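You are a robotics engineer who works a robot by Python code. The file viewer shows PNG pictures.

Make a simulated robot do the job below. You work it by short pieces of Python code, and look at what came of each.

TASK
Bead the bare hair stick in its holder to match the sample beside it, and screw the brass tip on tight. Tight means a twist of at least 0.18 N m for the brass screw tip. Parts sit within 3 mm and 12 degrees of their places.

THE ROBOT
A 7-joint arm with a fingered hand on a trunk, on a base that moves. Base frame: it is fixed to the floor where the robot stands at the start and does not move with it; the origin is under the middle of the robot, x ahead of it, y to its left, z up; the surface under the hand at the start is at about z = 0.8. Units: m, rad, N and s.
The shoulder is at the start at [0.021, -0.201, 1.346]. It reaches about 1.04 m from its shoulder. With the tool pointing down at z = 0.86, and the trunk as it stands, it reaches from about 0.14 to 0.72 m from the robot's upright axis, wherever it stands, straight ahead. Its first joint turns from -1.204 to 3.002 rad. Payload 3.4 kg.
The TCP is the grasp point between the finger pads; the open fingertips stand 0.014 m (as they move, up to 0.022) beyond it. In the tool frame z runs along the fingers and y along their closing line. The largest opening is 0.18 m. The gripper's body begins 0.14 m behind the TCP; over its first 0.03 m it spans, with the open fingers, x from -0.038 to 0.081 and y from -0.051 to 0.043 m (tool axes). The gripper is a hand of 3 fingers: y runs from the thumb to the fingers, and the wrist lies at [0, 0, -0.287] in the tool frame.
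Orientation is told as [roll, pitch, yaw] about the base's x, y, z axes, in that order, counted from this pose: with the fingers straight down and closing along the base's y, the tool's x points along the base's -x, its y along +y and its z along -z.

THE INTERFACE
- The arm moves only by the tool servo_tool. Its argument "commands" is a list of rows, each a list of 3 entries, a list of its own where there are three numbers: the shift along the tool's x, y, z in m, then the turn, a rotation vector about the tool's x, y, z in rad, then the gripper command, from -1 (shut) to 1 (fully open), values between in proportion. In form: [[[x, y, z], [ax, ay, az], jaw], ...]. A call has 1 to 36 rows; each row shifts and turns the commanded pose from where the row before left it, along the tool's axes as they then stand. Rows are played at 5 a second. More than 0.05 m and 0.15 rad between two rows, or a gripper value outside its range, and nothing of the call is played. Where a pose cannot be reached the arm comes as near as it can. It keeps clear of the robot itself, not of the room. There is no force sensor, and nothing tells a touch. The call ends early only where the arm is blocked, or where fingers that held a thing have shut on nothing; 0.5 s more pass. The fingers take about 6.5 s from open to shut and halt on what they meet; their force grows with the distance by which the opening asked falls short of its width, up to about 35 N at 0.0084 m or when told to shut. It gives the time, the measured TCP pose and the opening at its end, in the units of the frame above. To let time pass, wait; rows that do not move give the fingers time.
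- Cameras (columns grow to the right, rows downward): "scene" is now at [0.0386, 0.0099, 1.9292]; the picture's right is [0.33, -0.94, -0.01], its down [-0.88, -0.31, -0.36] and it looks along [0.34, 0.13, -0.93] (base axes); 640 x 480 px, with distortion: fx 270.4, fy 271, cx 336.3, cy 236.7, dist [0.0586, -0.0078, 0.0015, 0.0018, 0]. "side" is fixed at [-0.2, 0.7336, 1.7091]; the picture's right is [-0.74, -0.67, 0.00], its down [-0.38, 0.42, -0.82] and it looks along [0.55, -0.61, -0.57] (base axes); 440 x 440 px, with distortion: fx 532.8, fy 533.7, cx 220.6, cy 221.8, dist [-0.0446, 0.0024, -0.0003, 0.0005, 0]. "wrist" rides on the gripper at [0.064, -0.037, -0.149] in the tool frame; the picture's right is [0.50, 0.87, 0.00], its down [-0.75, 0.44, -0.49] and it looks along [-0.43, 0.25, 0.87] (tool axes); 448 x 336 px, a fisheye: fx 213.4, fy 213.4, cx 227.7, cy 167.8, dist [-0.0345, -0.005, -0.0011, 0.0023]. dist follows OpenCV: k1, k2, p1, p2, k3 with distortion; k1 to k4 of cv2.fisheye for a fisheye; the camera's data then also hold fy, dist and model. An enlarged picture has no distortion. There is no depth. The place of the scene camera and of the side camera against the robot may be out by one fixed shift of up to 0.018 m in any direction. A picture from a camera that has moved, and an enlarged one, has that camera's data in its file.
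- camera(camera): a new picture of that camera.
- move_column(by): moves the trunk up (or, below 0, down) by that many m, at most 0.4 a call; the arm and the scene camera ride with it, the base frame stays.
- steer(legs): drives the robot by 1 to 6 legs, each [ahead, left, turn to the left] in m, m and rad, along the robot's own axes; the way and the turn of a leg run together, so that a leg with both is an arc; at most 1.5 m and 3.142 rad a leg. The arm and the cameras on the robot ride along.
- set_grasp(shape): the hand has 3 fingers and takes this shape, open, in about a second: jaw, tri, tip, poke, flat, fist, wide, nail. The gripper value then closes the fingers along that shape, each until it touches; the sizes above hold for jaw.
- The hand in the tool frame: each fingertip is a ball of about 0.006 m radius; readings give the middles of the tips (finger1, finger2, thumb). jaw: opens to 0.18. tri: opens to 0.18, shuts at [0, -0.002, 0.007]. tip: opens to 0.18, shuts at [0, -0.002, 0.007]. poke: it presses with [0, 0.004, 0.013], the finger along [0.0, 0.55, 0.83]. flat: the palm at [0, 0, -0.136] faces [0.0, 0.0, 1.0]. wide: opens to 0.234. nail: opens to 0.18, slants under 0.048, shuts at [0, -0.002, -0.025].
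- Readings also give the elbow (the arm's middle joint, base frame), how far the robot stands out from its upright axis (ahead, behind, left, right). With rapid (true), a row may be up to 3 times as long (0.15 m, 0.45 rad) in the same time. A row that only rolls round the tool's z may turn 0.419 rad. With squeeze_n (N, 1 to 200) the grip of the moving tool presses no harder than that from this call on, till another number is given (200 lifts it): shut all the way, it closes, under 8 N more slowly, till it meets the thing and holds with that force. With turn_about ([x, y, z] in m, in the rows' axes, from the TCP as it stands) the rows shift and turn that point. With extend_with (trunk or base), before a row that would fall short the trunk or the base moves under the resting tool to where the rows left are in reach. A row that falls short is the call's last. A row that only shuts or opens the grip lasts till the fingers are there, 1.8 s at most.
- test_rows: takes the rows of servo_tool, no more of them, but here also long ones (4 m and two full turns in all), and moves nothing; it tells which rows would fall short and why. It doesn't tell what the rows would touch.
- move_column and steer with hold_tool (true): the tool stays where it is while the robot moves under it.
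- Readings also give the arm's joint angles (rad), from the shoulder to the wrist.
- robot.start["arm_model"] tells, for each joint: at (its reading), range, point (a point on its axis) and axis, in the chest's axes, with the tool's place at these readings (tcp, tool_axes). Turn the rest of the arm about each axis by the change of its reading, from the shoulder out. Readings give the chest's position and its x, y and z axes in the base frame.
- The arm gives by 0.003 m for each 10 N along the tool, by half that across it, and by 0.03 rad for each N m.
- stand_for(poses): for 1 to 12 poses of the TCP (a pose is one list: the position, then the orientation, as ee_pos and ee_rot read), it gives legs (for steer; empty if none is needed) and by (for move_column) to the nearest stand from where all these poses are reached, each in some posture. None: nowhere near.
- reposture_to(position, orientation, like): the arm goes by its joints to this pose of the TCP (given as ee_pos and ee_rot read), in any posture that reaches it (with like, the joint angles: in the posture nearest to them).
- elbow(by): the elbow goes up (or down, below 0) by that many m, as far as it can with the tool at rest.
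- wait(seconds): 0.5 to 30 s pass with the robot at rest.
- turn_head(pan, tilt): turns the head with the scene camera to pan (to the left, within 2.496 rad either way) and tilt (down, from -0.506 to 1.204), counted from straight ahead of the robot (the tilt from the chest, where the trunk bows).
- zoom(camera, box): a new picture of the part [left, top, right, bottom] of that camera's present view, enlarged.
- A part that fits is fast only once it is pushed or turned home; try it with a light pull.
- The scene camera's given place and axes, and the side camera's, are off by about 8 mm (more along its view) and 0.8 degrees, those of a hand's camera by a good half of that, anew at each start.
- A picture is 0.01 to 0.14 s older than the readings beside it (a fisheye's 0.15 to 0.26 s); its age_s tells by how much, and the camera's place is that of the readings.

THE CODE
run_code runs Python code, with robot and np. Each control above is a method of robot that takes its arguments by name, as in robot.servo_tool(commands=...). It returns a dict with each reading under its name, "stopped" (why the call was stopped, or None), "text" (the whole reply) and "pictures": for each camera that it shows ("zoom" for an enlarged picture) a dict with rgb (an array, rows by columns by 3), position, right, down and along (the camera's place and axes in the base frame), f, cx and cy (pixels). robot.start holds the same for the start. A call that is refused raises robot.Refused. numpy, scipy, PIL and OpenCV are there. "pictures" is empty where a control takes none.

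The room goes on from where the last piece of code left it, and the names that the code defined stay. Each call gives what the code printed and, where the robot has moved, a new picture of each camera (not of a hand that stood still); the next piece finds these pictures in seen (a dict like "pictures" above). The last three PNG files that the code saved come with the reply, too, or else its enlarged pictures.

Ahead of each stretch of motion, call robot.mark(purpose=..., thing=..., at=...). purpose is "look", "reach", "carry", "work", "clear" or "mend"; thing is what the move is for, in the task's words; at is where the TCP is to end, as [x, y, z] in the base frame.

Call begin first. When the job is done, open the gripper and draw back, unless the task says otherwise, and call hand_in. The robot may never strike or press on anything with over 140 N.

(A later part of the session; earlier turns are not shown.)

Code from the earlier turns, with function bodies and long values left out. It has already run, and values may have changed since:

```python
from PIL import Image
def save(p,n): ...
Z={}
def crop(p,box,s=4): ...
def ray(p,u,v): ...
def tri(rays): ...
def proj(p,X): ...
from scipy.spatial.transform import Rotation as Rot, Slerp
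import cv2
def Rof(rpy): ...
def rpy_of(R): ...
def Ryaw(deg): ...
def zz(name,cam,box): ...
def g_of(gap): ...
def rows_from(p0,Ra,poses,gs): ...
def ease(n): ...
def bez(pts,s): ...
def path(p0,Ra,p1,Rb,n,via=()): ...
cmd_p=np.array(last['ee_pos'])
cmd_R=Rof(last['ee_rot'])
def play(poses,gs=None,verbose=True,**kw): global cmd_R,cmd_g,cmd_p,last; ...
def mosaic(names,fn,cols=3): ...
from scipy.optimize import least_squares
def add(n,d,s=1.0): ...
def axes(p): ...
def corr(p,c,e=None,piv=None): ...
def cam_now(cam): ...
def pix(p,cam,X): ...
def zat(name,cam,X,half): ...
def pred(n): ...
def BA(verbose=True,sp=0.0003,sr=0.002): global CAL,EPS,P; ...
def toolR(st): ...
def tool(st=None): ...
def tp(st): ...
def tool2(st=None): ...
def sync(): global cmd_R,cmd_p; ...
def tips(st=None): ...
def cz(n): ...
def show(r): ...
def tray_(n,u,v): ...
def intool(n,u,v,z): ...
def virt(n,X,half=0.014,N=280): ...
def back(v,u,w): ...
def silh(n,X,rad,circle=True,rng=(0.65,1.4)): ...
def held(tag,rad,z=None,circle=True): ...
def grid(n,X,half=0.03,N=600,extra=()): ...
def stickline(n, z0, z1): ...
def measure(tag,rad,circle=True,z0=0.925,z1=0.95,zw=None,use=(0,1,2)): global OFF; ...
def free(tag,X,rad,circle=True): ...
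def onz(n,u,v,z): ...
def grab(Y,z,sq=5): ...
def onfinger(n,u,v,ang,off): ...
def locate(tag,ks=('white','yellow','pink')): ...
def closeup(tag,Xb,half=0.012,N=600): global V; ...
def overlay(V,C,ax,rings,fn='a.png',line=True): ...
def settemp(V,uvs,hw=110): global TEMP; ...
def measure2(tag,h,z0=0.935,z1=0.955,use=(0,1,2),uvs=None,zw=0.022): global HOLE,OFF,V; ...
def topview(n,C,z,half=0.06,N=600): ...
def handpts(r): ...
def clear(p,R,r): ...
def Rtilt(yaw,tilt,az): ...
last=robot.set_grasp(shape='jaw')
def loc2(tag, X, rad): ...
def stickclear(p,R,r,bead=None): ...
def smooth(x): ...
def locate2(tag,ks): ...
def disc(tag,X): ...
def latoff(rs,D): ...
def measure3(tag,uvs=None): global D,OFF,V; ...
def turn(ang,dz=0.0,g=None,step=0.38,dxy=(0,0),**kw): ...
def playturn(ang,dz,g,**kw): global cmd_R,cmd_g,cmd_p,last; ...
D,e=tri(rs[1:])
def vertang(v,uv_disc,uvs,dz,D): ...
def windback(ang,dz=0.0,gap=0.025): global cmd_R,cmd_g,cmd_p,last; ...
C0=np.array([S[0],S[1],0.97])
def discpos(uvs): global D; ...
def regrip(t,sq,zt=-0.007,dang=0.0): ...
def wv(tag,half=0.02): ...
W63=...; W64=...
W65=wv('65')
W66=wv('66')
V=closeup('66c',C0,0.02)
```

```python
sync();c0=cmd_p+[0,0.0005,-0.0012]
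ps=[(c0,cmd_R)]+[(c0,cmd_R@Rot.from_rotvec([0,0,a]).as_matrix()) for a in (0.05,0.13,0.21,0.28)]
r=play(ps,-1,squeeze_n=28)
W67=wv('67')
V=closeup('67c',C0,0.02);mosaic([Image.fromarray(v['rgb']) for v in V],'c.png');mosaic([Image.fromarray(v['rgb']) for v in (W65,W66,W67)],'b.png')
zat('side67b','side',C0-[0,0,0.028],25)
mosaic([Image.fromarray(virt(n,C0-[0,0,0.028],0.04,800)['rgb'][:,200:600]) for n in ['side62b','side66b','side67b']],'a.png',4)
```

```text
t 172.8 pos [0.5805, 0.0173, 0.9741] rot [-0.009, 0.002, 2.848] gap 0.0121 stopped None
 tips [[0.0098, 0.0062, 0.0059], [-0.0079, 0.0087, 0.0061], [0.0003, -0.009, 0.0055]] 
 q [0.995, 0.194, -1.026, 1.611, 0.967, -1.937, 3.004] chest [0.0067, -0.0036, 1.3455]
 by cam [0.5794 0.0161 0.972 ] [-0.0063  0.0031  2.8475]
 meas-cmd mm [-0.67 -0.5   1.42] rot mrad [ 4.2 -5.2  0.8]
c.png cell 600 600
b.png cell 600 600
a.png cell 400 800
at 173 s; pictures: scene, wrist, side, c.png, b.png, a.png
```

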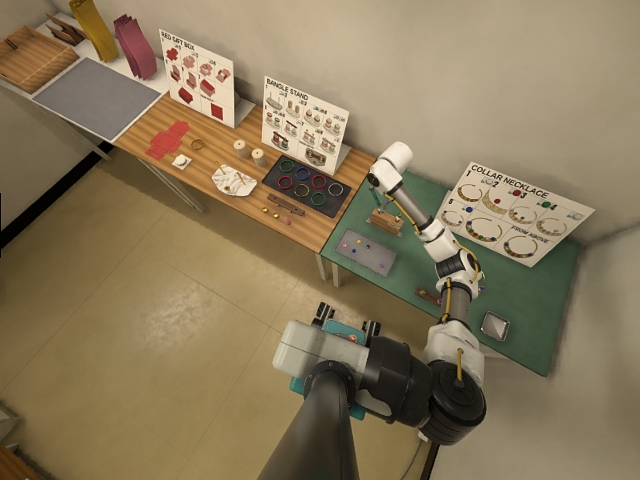

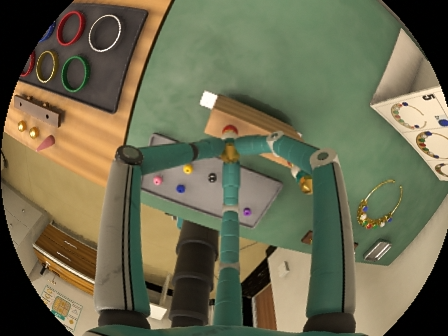

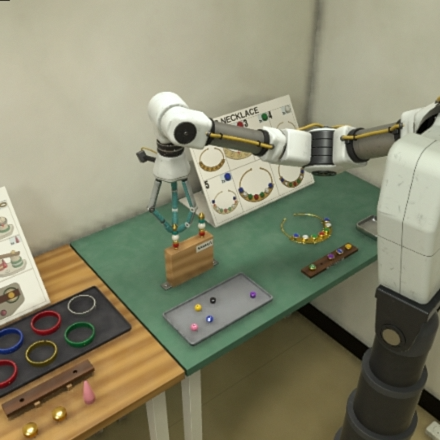

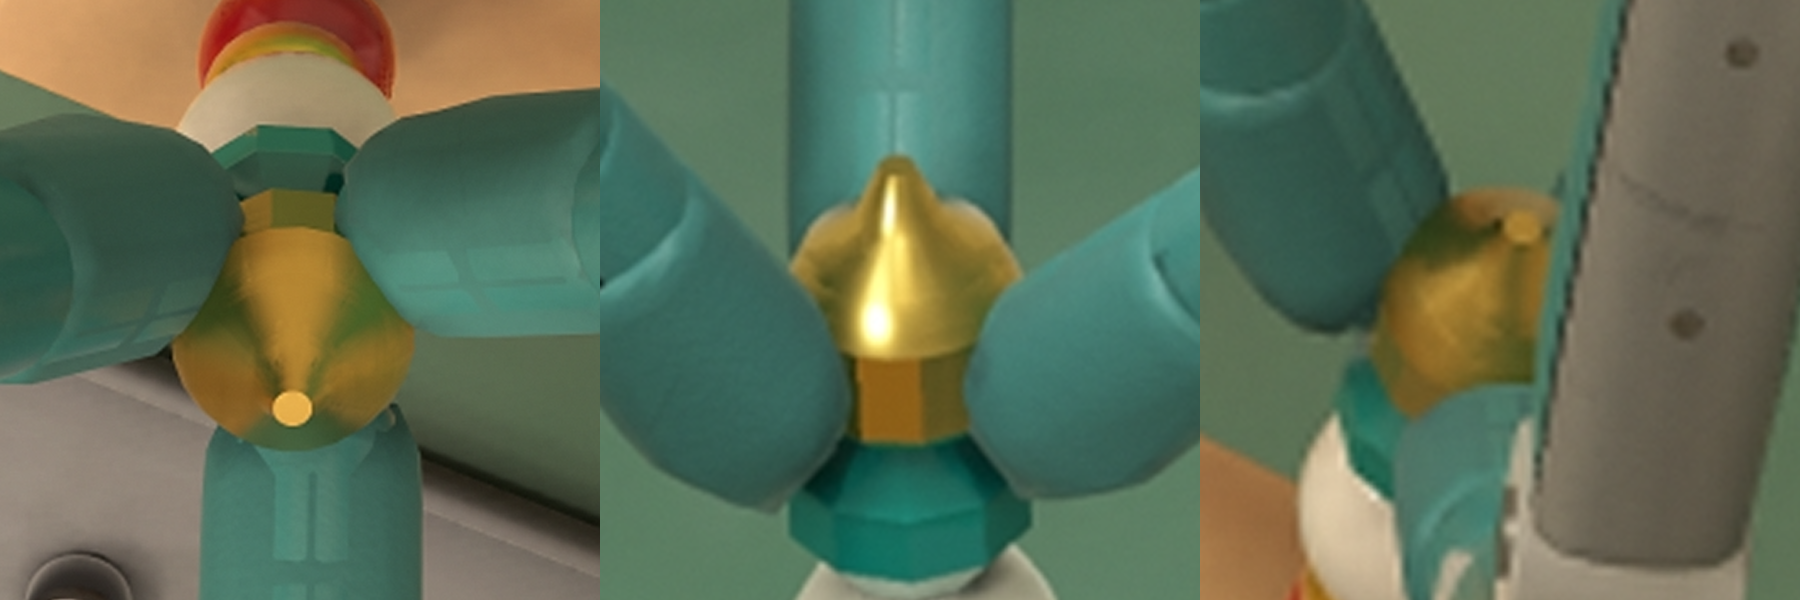

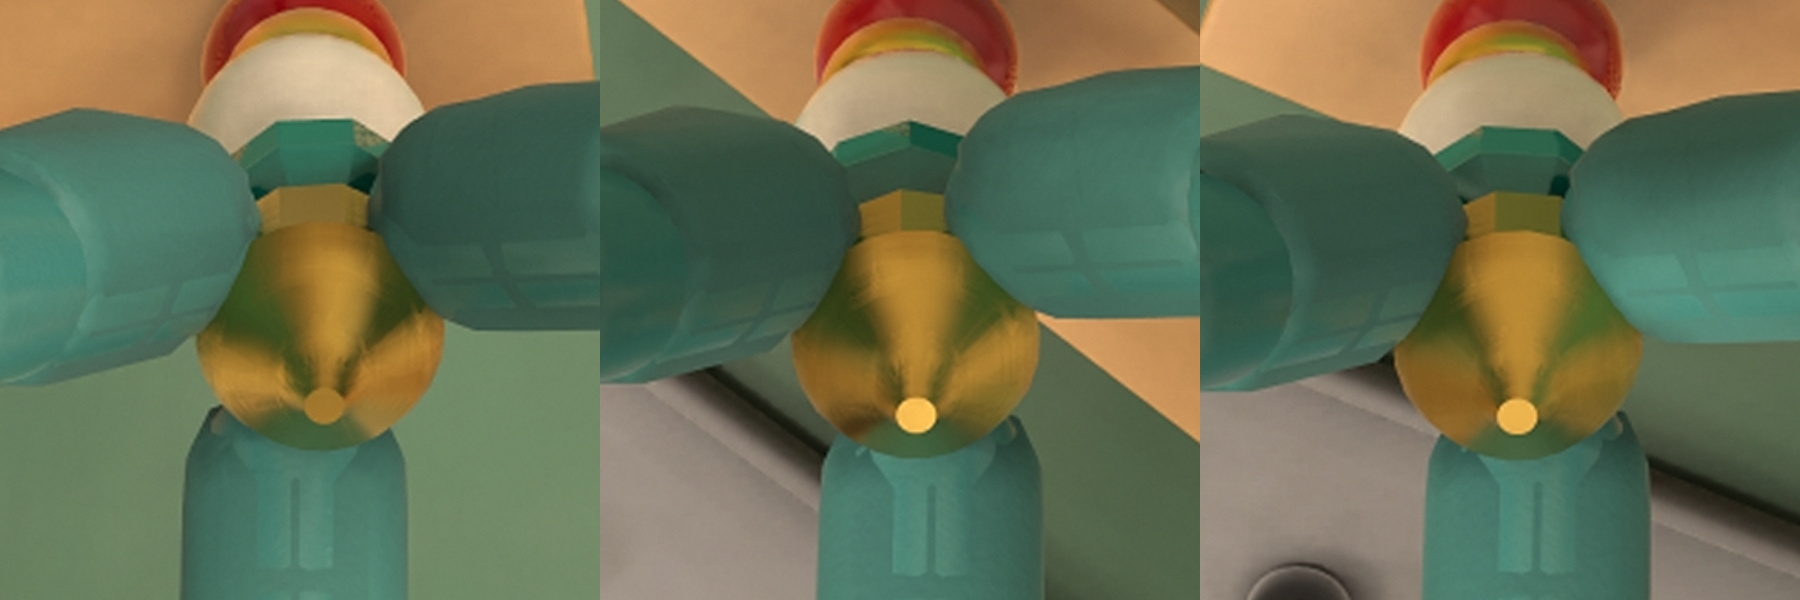

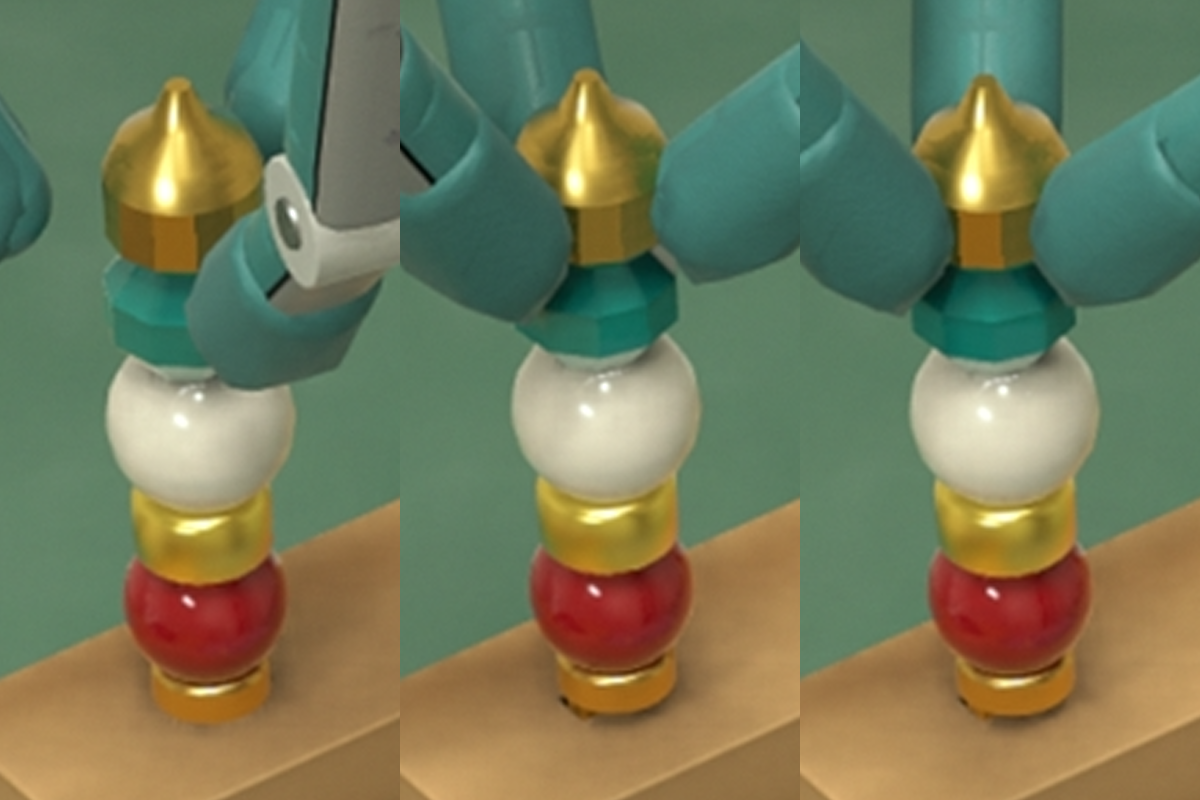

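```python
t=discpos([(292.5,408),(297,165),(322,227)])
print('tip',vertang(V[0],(292.5,408),[(272,190),(335,193)],0.0172,D),vertang(V[1],(297,165),[(259,440),(321,442)],0.0172,D))
F67=cam_now('wrist')
sync();r=play([(cmd_p.copy(),cmd_R)],g_of(0.025))
F68=cam_now('wrist');W68=wv('68')
V=closeup('68c',C0,0.02);mosaic([Image.fromarray(v['rgb']) for v in V],'b.png')
def relrot(Fa,Fb):
    a,b=[cv2.cvtColor(np.asarray(F['rgb']).astype('uint8'),cv2.COLOR_RGB2GRAY) for F in (Fa,Fb)]
    m=np.zeros_like(a);cv2.circle(m,(228,168),215,255,-1);m[120:,90:360]=0
    p0=cv2.goodFeaturesToTrack(a,300,0.03,4,mask=m);p1,st,_=cv2.calcOpticalFlowPyrLK(a,b,p0,None,winSize=(11,11),maxLevel=2)
    K=np.array([[Fa['f'],0,Fa['cx']],[0,Fa['fy'],Fa['cy']],[0,0,1.]]);un=lambda q:np.c_[cv2.fisheye.undistortPoints(q.astype(float),K,np.array(Fa['dist'],float)).reshape(-1,2),np.ones(len(q))]
    A=axes(corr(Fa,CAL['wrist']));d0,d1=[un(q)@A.T for q in (p0,p1)];d0/=np.linalg.norm(d0,axis=1)[:,None];d1/=np.linalg.norm(d1,axis=1)[:,None]
    o=Fa['position'];s=(0.805-o[2])/d0[:,2];X=o+d0*s[:,None];on=(X[:,0]-0.17*X[:,1]>0.33)&(d0[:,2]<0);s=np.where(on,s,np.minimum(np.abs((0.1-o[2])/d0[:,2]),3));X=d0*s[:,None]
    def f(e):
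        Y=(X-e[:3])@Rot.from_rotvec(e[3:]).as_matrix();return ((Y/np.linalg.norm(Y,axis=1)[:,None]-d1)*213).ravel()
    q=least_squares(f,np.zeros(6),loss='cauchy',f_scale=0.08,x_scale=0.001);return q.x*1000,np.median(np.abs(q.fun)),len(p0)
print('spring back mm, mrad',relrot(F67,F68))
```

```text
disc [0.5813 0.0154 0.9812] [0. 0.] off [-0.0949 -0.6052  0.    ] in tool [-0.0002  0.0014 -0.0082]
tip [24.1 23.1] [21.7 22. ]
t 173.9 pos [0.5806, 0.0189, 0.9708] rot [-0.003, 0.002, 2.847] gap 0.0269 stopped None
 tips [[0.017, 0.0099, 0.0077], [-0.0157, 0.0102, 0.0061], [0.0004, -0.0185, 0.0071]] 
 q [0.993, 0.194, -1.028, 1.609, 0.965, -1.937, 3.004] chest [0.0064, -0.0031, 1.3454]
 by cam [0.5793 0.0161 0.9709] [-0.0035  0.0034  2.8467]
 meas-cmd mm [ 0.    0.82 -2.21] rot mrad [-4.3  1.1 -0.9]
b.png cell 600 600
spring back mm, mrad (array([-0.867 ,  0.3272, -1.8206, -1.3967, -0.3908, -6.292 ]), np.float64(0.04971603898653626), 130)
at 174 s; pictures: scene, wrist, side, b.png
```

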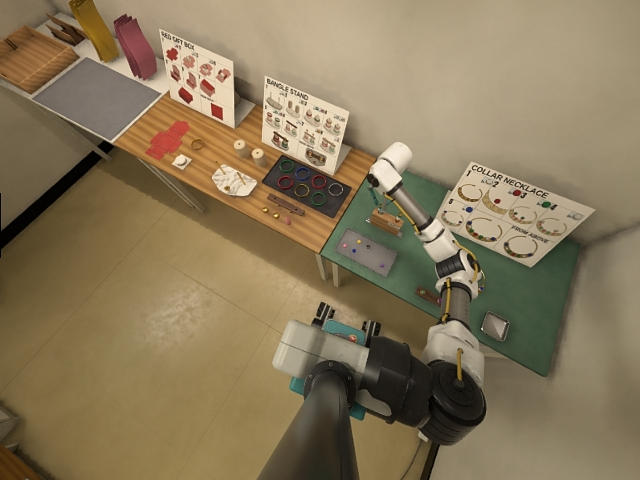

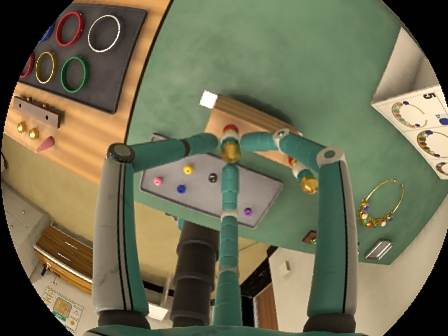

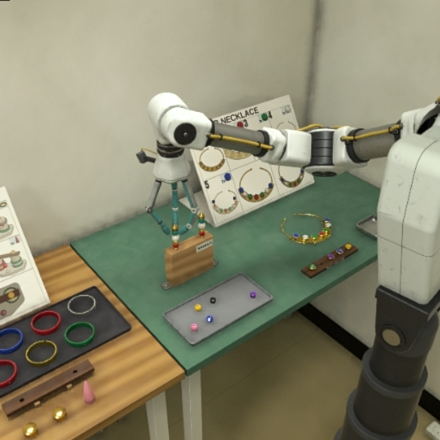

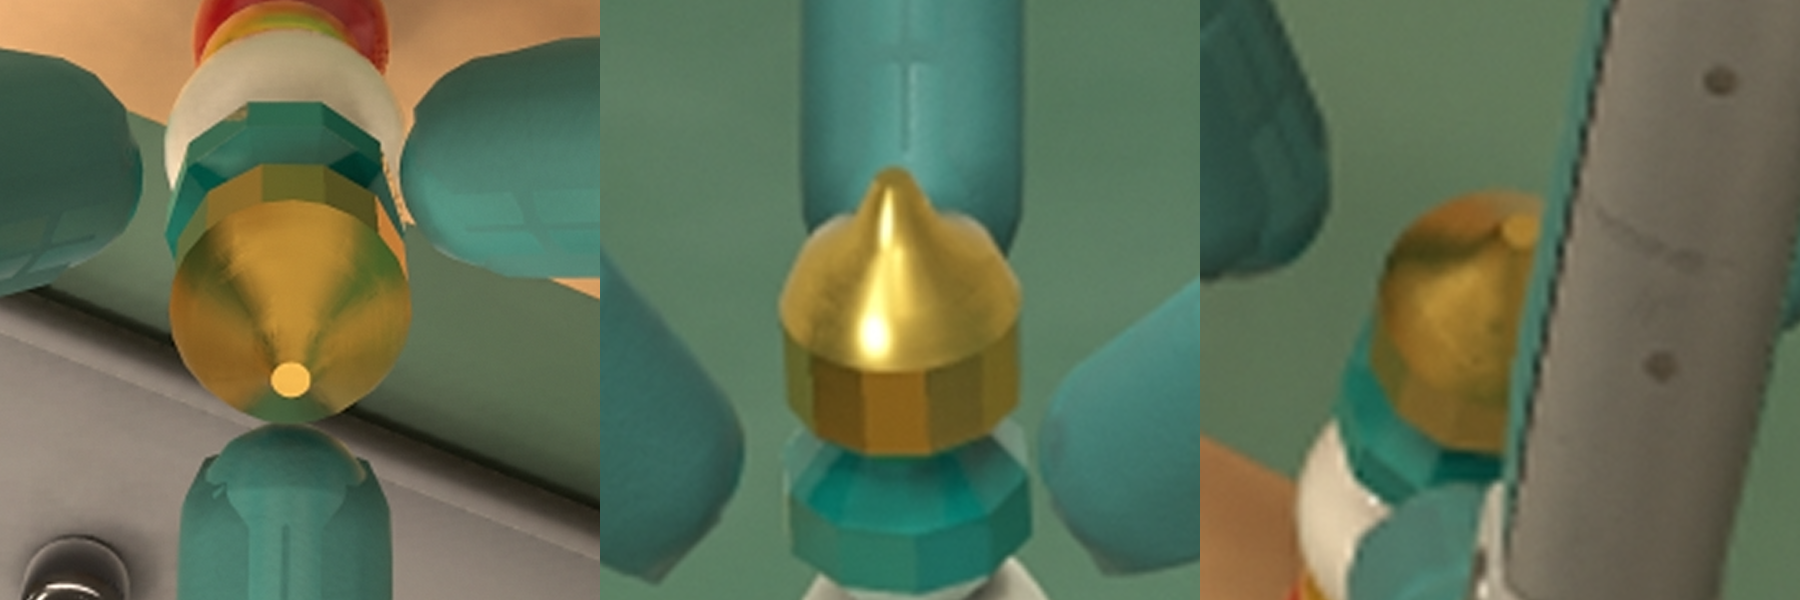

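```python
t=discpos([(290.5,380),(292,177),(320,231)])
print('tip',vertang(V[0],(290.5,380),[(262,164),(325,165)],0.0172,D),vertang(V[1],(292,177),[(266,456),(328,455)],0.0172,D))
sync();c0=cmd_p+cmd_R@((t-[0.0001,0,-0.0078])*[0.8,0.8,1])
r=play(path(cmd_p,cmd_R,c0,cmd_R@Rot.from_rotvec([0,0,-np.radians(60)]).as_matrix(),12))
V=closeup('69c',C0,0.02);mosaic([Image.fromarray(v['rgb']) for v in V],'b.png')
```

```text
disc [0.5817 0.0155 0.9801] [0.0001 0.0001] off [ 0.3876 -0.5366  0.    ] in tool [ 0.0012  0.0013 -0.0092]
tip [27.3 26.2] [27.8 27.7]
t 176.7 pos [0.5826, 0.0159, 0.9741] rot [0.001, 0.003, -2.391] gap 0.0263 stopped None
 tips [[0.0159, 0.0084, 0.0073], [-0.0163, 0.0088, 0.0068], [0.0004, -0.0185, 0.0071]] 
 q [1.175, 0.291, -1.265, 1.628, 1.185, -1.763, 2.059] chest [0.0057, -0.0034, 1.3451]
 by cam [0.5829 0.0143 0.9738] [ 0.0007  0.0039 -2.3912]
 meas-cmd mm [ 2.29 -1.15  1.68] rot mrad [-0.6  0.4 -2. ]
b.png cell 600 600
at 177 s; pictures: scene, wrist, side, b.png
```

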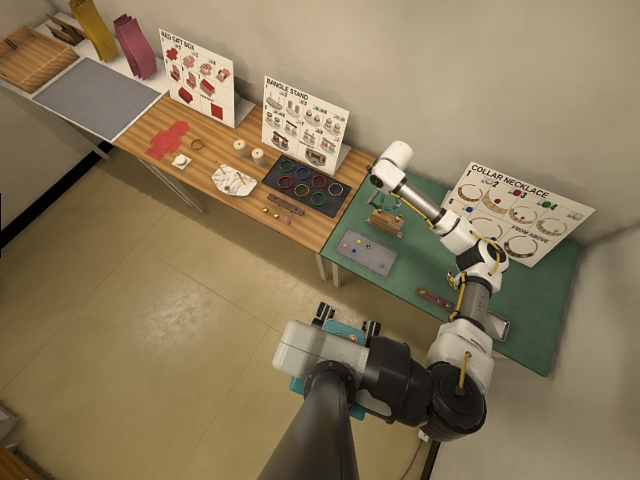

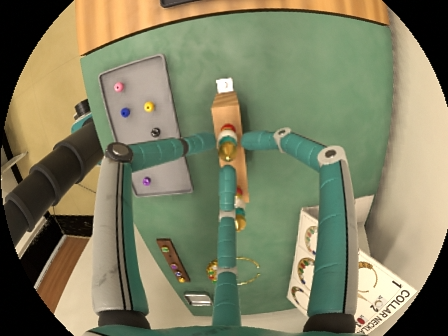

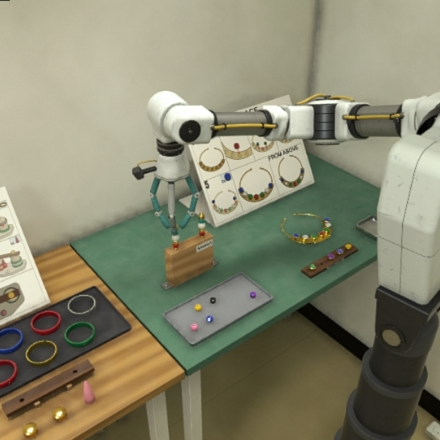

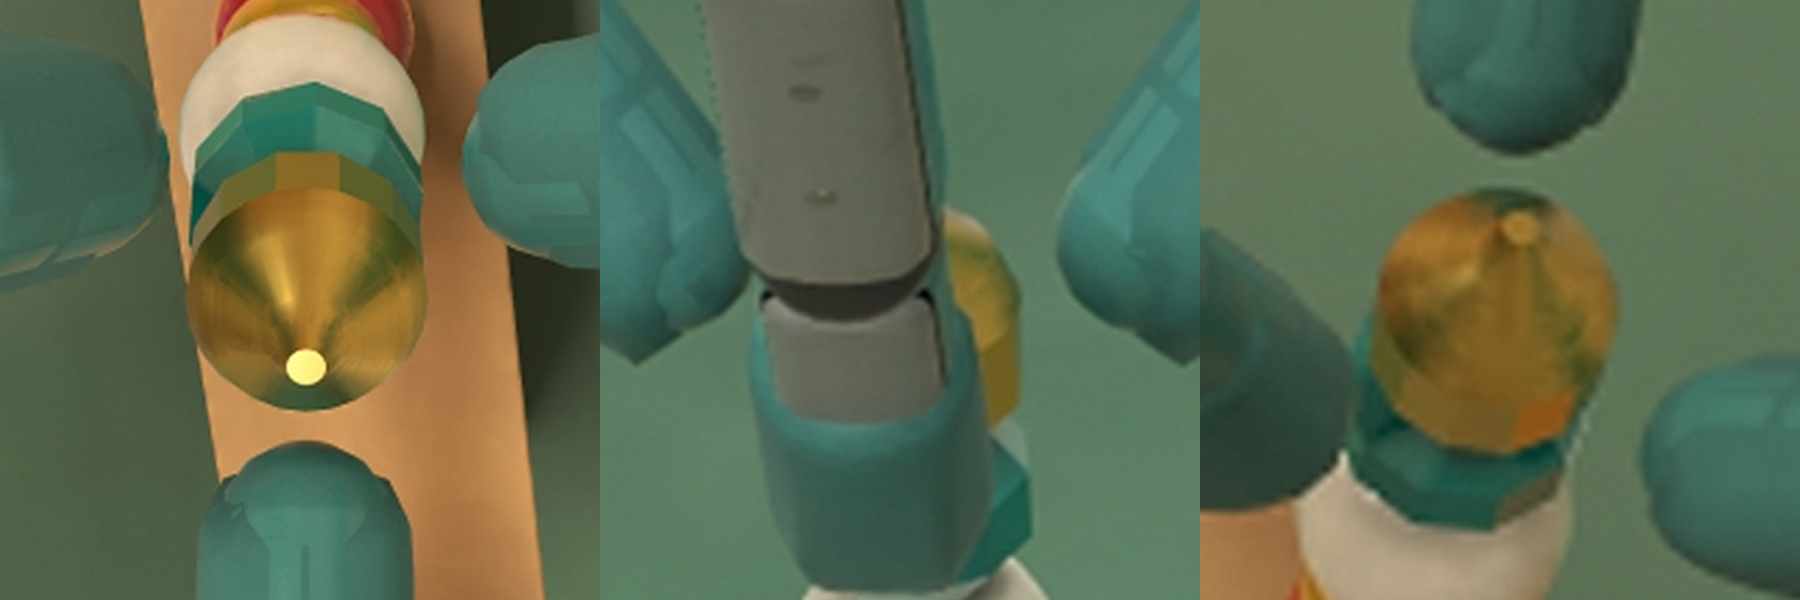

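```python
def wt(uv):
    p,R=tool2();a,d=ray(V[0],*uv);X=a+d*(D[2]-a[2])/d[2];return R.T@(X-p)
t=wt((306,367));print(t,vertang(V[0],(306,367),[(277,152),(339,153)],0.0172,D))
tt=t.copy();tt[:2]*=0.8
r=regrip(tt,28,zt=-0.0075)
W70=wv('70');F70=cam_now('wrist')
r=playturn(np.radians(35),0.0003,-1,step=0.12)
W71=wv('71');F71=cam_now('wrist')
V=closeup('71c',C0,0.02);mosaic([Image.fromarray(v['rgb']) for v in V],'c.png');mosaic([Image.fromarray(v['rgb']) for v in (W67,W70,W71)],'b.png')
zat('side71b','side',C0-[0,0,0.028],25)
mosaic([Image.fromarray(virt(n,C0-[0,0,0.028],0.04,800)['rgb'][:,200:600]) for n in ['side62b','side67b','side71b']],'a.png',4)
```

```text
[-0.0003 -0.0006 -0.0061] [28.1 27.6]
t 178.3 pos [0.5828, 0.0168, 0.9716] rot [0.001, 0.003, -2.391] gap 0.0164 stopped None
 tips [[0.0098, 0.0053, 0.0065], [-0.0094, 0.007, 0.0062], [0.0009, -0.0111, 0.0051]] 
 q [1.173, 0.291, -1.267, 1.628, 1.183, -1.761, 2.061] chest [0.0058, -0.0034, 1.345]
 by cam [0.5808 0.0155 0.9724] [ 0.0022  0.0037 -2.392 ]
 meas-cmd mm [-0.42  0.95 -0.54] rot mrad [-0.6 -0.4 -0.4]
t 180.3 pos [0.5825, 0.0151, 0.9729] rot [-0.001, -0.002, -2.999] gap 0.0166 stopped None
 tips [[0.0092, 0.0012, 0.0059], [-0.0061, 0.0083, 0.006], [-0.0001, -0.0121, 0.0051]] 
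 q [1.122, 0.267, -1.197, 1.618, 1.129, -1.813, 2.639] chest [0.0074, -0.0043, 1.3453]
 by cam [0.5819 0.0153 0.972 ] [-0.0024  0.0021 -2.9982]
 meas-cmd mm [ 0.4  -0.97  0.72] rot mrad [0.5 3.7 3.8]
c.png cell 600 600
b.png cell 600 600
a.png cell 400 800
at 180 s; pictures: scene, wrist, side, c.png, b.png, a.png
```

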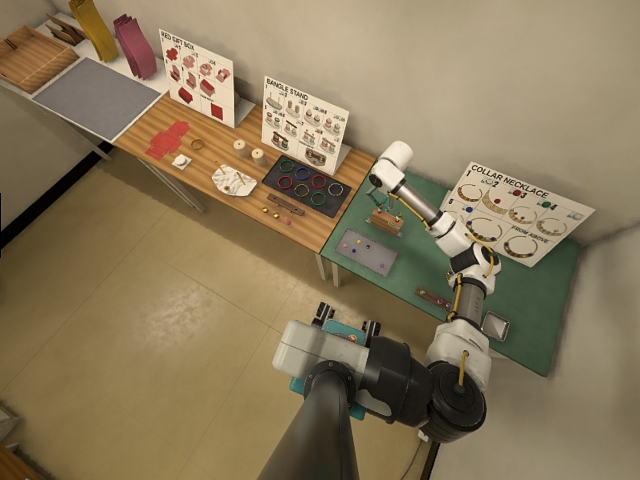

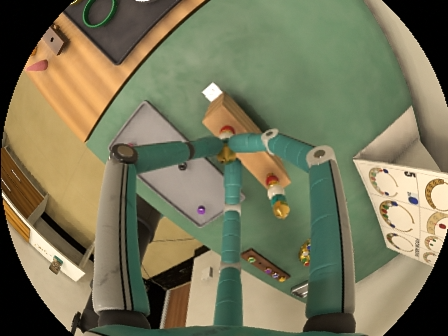

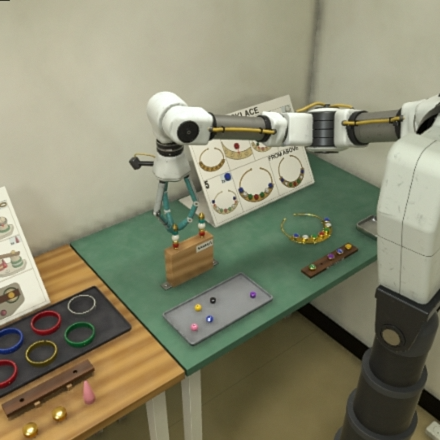

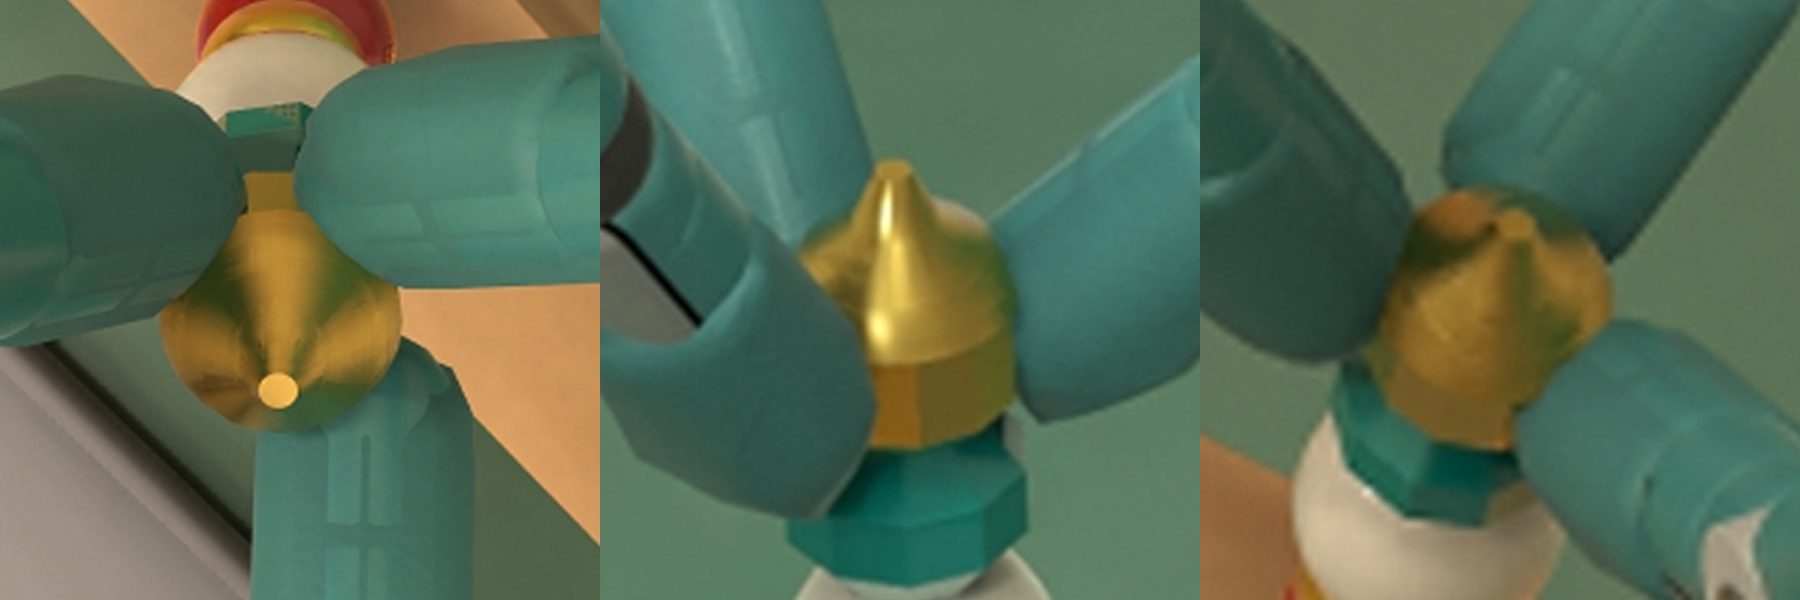

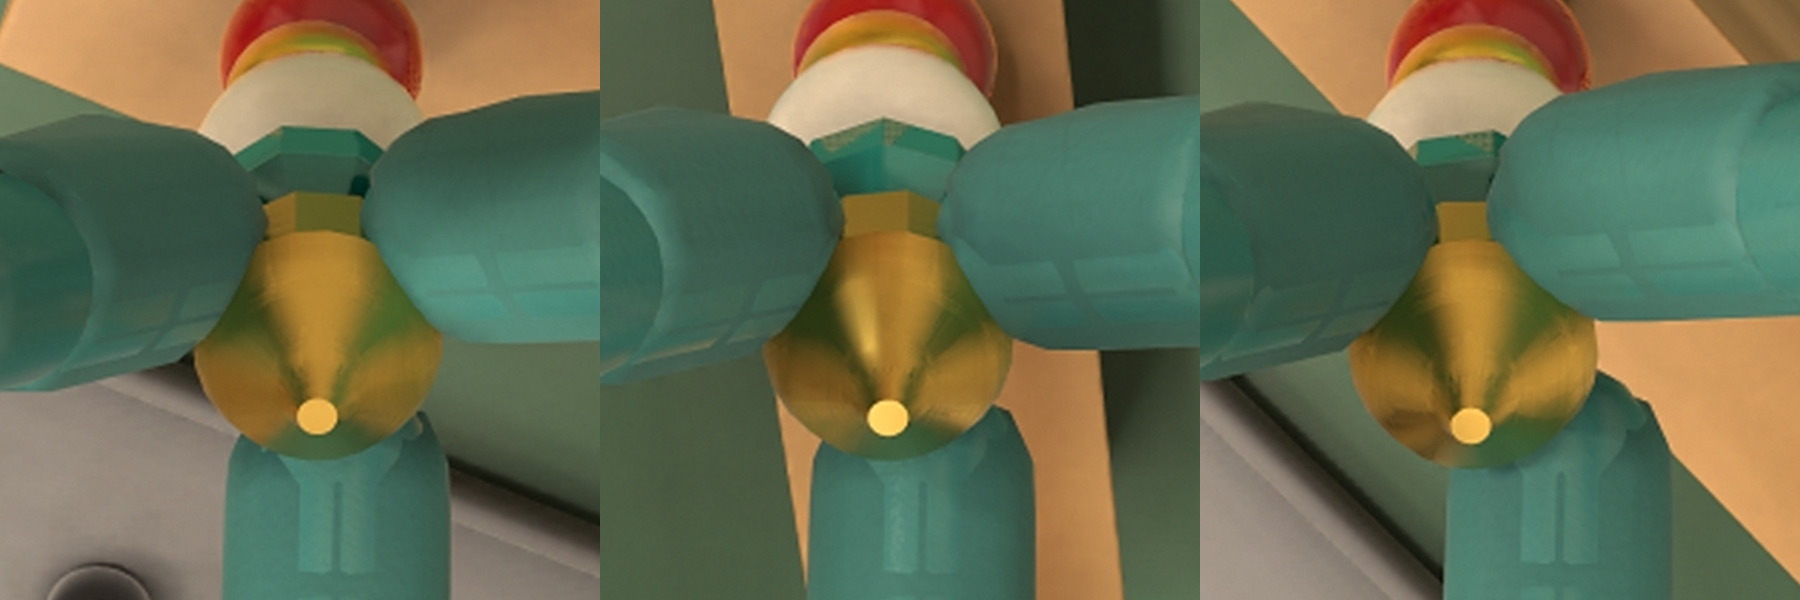

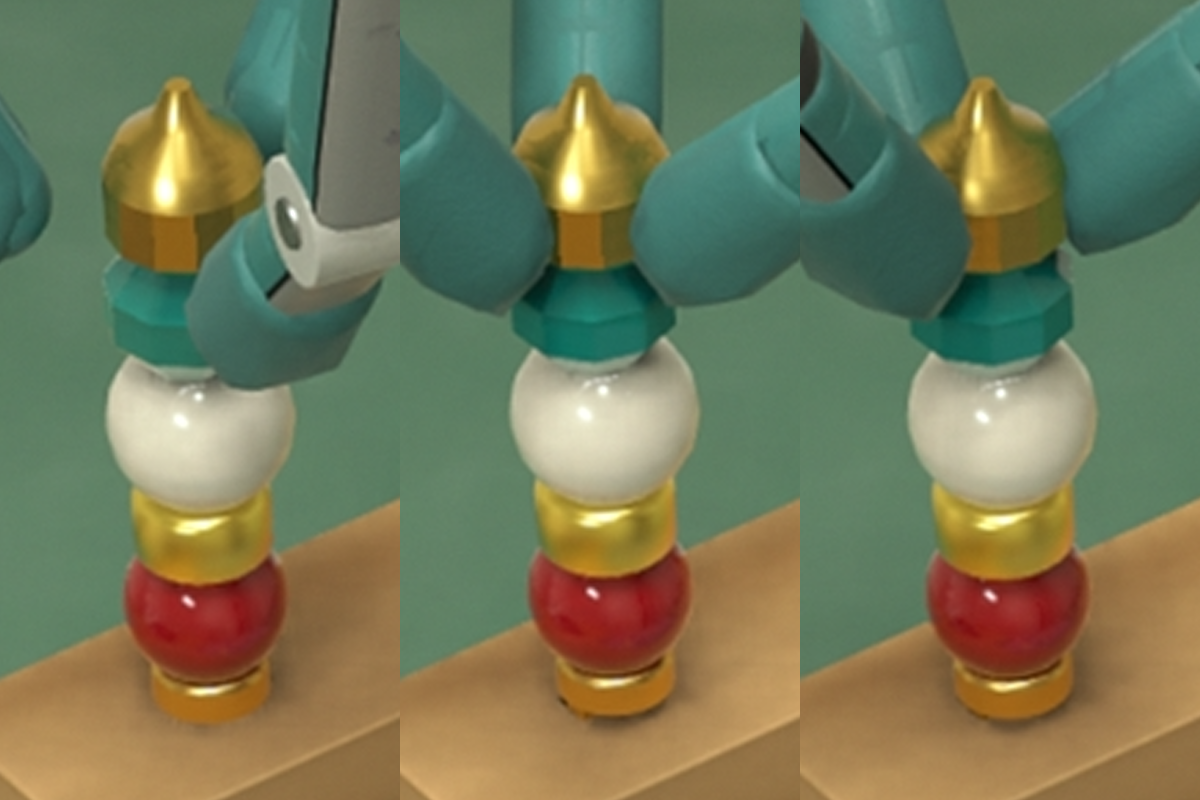

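```python
robot.mark(purpose='clear', thing='brass screw tip', at=[float(x) for x in last['ee_pos']])
sync()
r=play([(cmd_p.copy(),cmd_R)], g_of(0.025))
F72=cam_now('wrist')
print(relrot(F71,F72))
V=closeup('72c',C0,0.02)
print(type(V))
try:
    mosaic(list(V.values()) if isinstance(V,dict) else list(V),'m72.png')
except Exception as e: print(e)
print(last['text'][:900])
```

```text
t 181.5 pos [0.5834, 0.0168, 0.9733] rot [-0.004, 0.001, -2.997] gap 0.0222 stopped None
 tips [[0.0121, 0.0038, 0.0061], [-0.0108, 0.0113, 0.0063], [-0.0005, -0.0137, 0.0053]] 
 q [1.122, 0.267, -1.196, 1.62, 1.131, -1.813, 2.639] chest [0.0056, -0.0027, 1.3446]
 by cam [0.5804 0.0146 0.9724] [-0.0019 -0.0015 -2.9965]
 meas-cmd mm [-0.32  0.53  0.42] rot mrad [1.2 0.5 1.8]
(array([-1.148 ,  0.8343,  0.3384, -0.1933,  0.3786,  0.5142]), np.float64(0.06348816618576707), 102)
<class 'list'>
'dict' object has no attribute 'width'
time: 181.5
ee_pos: [0.5834, 0.0168, 0.9733]
ee_rot: [-0.004, 0.001, -2.997]
finger_gap: 0.0222
shape: jaw
fingertips: [[0.0121, 0.0038, 0.0061], [-0.0108, 0.0113, 0.0063], [-0.0005, -0.0137, 0.0053]]
joint angles: [1.122, 0.267, -1.196, 1.62, 1.131, -1.813, 2.639]
elbow: [0.3662, -0.2723, 1.1883]
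joints allow a turn about the tool's z of: [0.524, -5.76]
trunk travel left (down, up): [-0.452, 0.091]
robot x, y, heading: [0.0027, 0.0016, -0.001]
stands out: [0.662, 0.256, 0.239, 0.352]
chest position: [0.0056, -0.0027, 1.3446]
chest axes: [[1.0, 0.0, -0.0079], [0.0, 1.0, 0.0024], [0.0079, -0.0024, 1.0]]
head pan, tilt: [0.339, 1.201]
at 181 s; pictures: scene, wrist, side, 848_zoom.png, 850_zoom.png, 852_zoom.png
```

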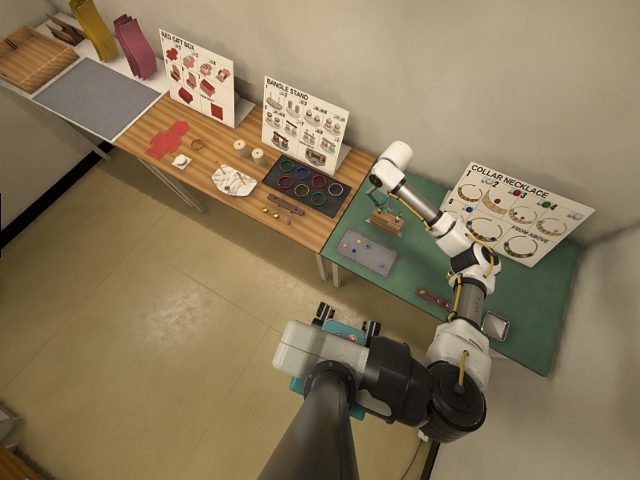

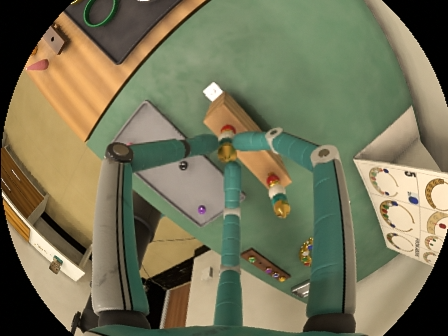

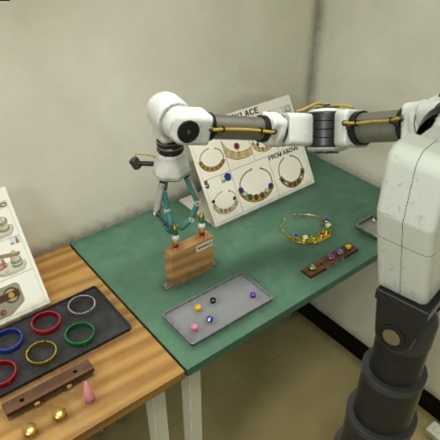

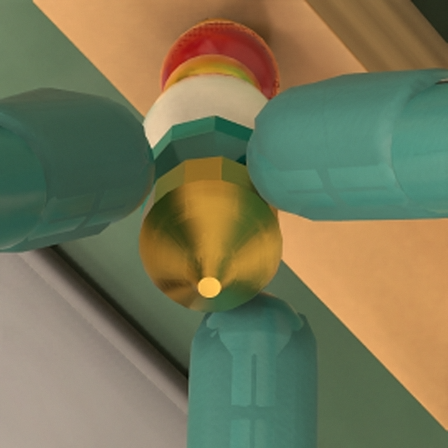

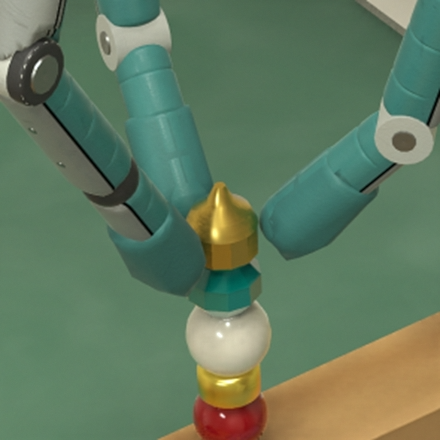

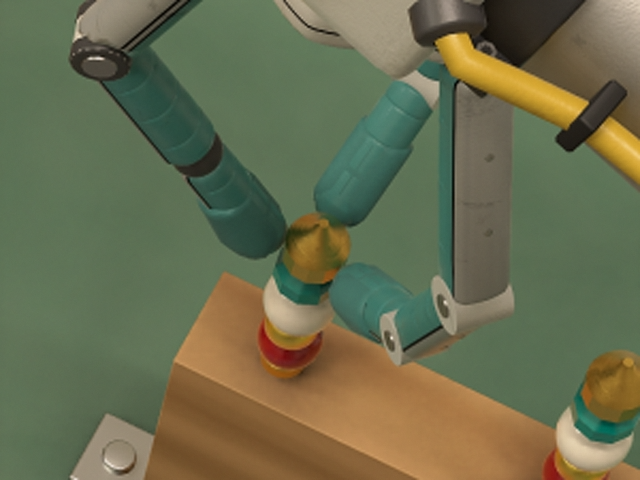

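```python
import inspect
F73=cam_now('wrist')
for a,b in [('F66','F67'),('F67','F68'),('F66','F68'),('F71','F72'),('F71','F73'),('F72','F73')]:
    try: print(a,b,relrot(globals()[a],globals()[b]))
    except Exception as e: print(a,b,e)
for n in ['F66','F67','F68','F70','F71','F72','F73']:
    F=globals()[n]; print(n,np.round(F['position'],4),np.round(F['right'],4),np.round(F['along'],4),F.get('age_s'))
print([k for k in Z.keys()][-30:])
print(sorted(EPS.keys())[-8:])
ims=[Image.fromarray(np.asarray(globals()[n]['rgb']).astype('uint8')).resize((896,672),Image.BICUBIC) for n in ['F67','F68','F71','F73']]
mosaic(ims,'m73.png',2)
```

```text
F66 F67 (array([ 1.6908, -3.0291,  2.6227,  6.2425, -3.2578,  1.7412]), np.float64(22.43026686236453), 100)
F67 F68 (array([-0.867 ,  0.3272, -1.8206, -1.3967, -0.3908, -6.292 ]), np.float64(0.04971603898653626), 130)
F66 F68 (array([ 1.3503,  0.9723,  0.027 , -3.421 , -1.8327,  2.7827]), np.float64(24.946484453493824), 100)
F71 F72 (array([-1.148 ,  0.8343,  0.3384, -0.1933,  0.3786,  0.5142]), np.float64(0.06348816618576707), 102)
F71 F73 (array([-1.2236,  0.2429,  0.8446,  0.3961,  0.0146,  1.0495]), np.float64(0.09932208237296533), 102)
F72 F73 (array([-0.4315,  0.4215,  0.3671, -0.7036, -0.4837,  0.9078]), np.float64(0.14372559394744822), 111)
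F66 [0.6458 0.0518 1.1204] [ 0.4872 -0.8732 -0.0034] [-0.4318 -0.2375 -0.8701] 0.211
F67 [0.6509 0.0322 1.121 ] [ 0.2275 -0.9738 -0.0039] [-0.4754 -0.1076 -0.8732] 0.215
F68 [0.6509 0.0326 1.1198] [ 0.2267 -0.9739 -0.0013] [-0.4759 -0.1096 -0.8726] 0.202
F70 [0.6019 0.0863 1.1212] [ 0.9561 -0.2932  0.0037] [-0.1407 -0.47   -0.8714] 0.213
F71 [0.6399 0.0608 1.1208] [ 0.6186 -0.7856 -0.001 ] [-0.3854 -0.3023 -0.8718] 0.202
F72 [0.6388 0.0604 1.121 ] [ 0.6199 -0.7846 -0.0024] [-0.3879 -0.3039 -0.8702] 0.205
F73 [0.6388 0.0604 1.121 ] [ 0.6199 -0.7846 -0.0024] [-0.3879 -0.3039 -0.8702] 0.205
['w66', 'w66c', 'side66c', 'scene66c', 'w66L', 'w66R', 'w66T', 'w66F', 'side66b', 'w67', 'w67c', 'side67c', 'scene67c', 'side67b', 'w68', 'w68c', 'side68c', 'scene68c', 'w69c', 'side69c', 'scene69c', 'w70', 'w71', 'w71c', 'side71c', 'scene71c', 'side71b', 'w72c', 'side72c', 'scene72c']
[75.3, 76.2, 92.6, 93.7, 94.6, 110.5, 111.6, 112.3]
m73.png cell 896 672
at 181 s; pictures: m73.png
```

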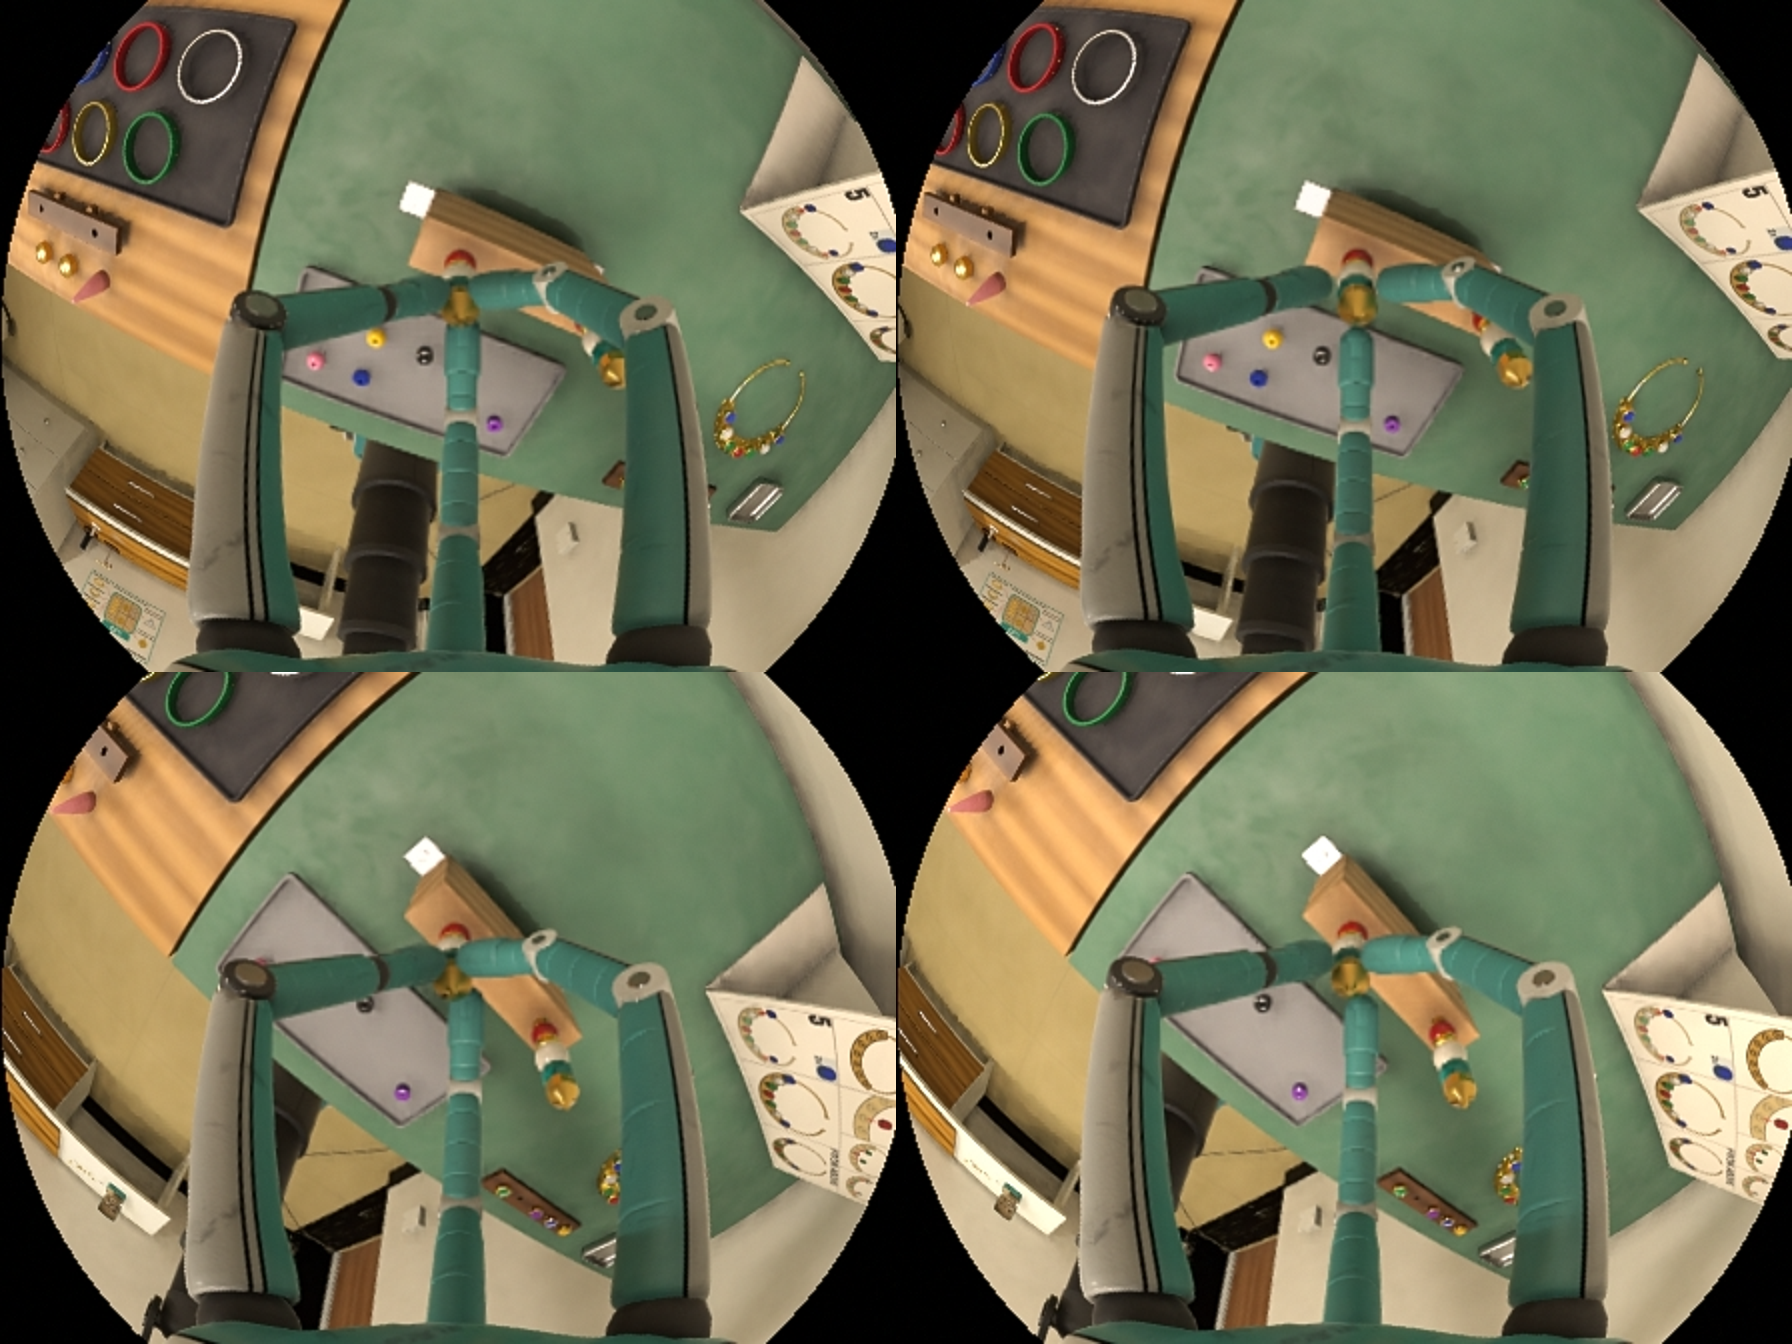

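```python
robot.mark(purpose='clear', thing='brass screw tip', at=[float(x) for x in last['ee_pos']])
sync()
r=play([(cmd_p.copy(),cmd_R)], g_of(0.034))
F74=cam_now('wrist')
print(relrot(F71,F74)); print(relrot(F73,F74))
V=closeup('74c',C0,0.02)
ims=[Image.fromarray(v['rgb']) for v in V]
ims+=[Image.fromarray(virt(n,C0,0.02,600)['rgb']) for n in ['w68c','side68c','scene68c']]
mosaic(ims,'m74.png')
```

```text
t 182.3 pos [0.5834, 0.0166, 0.9733] rot [-0.004, 0.001, -2.997] gap 0.0333 stopped None
 tips [[0.0205, 0.0123, 0.0066], [-0.02, 0.0118, 0.0078], [-0.0007, -0.0231, 0.0079]] 
 q [1.122, 0.267, -1.196, 1.62, 1.131, -1.813, 2.639] chest [0.0056, -0.0026, 1.3446]
 by cam [0.5805 0.0143 0.9724] [-0.0017 -0.0016 -2.9967]
 meas-cmd mm [ 0.04 -0.26  0.01] rot mrad [-0.1  0.  -0.1]
(array([-1.0895,  0.4653,  0.4508, -0.1956,  0.3987,  0.7162]), np.float64(0.0420778088462527), 102)
(array([ 0.2094,  0.052 , -0.4642, -0.5442,  0.3348, -0.4967]), np.float64(0.06963869236933601), 107)
m74.png cell 600 600
at 182 s; pictures: scene, wrist, side, m74.png
```

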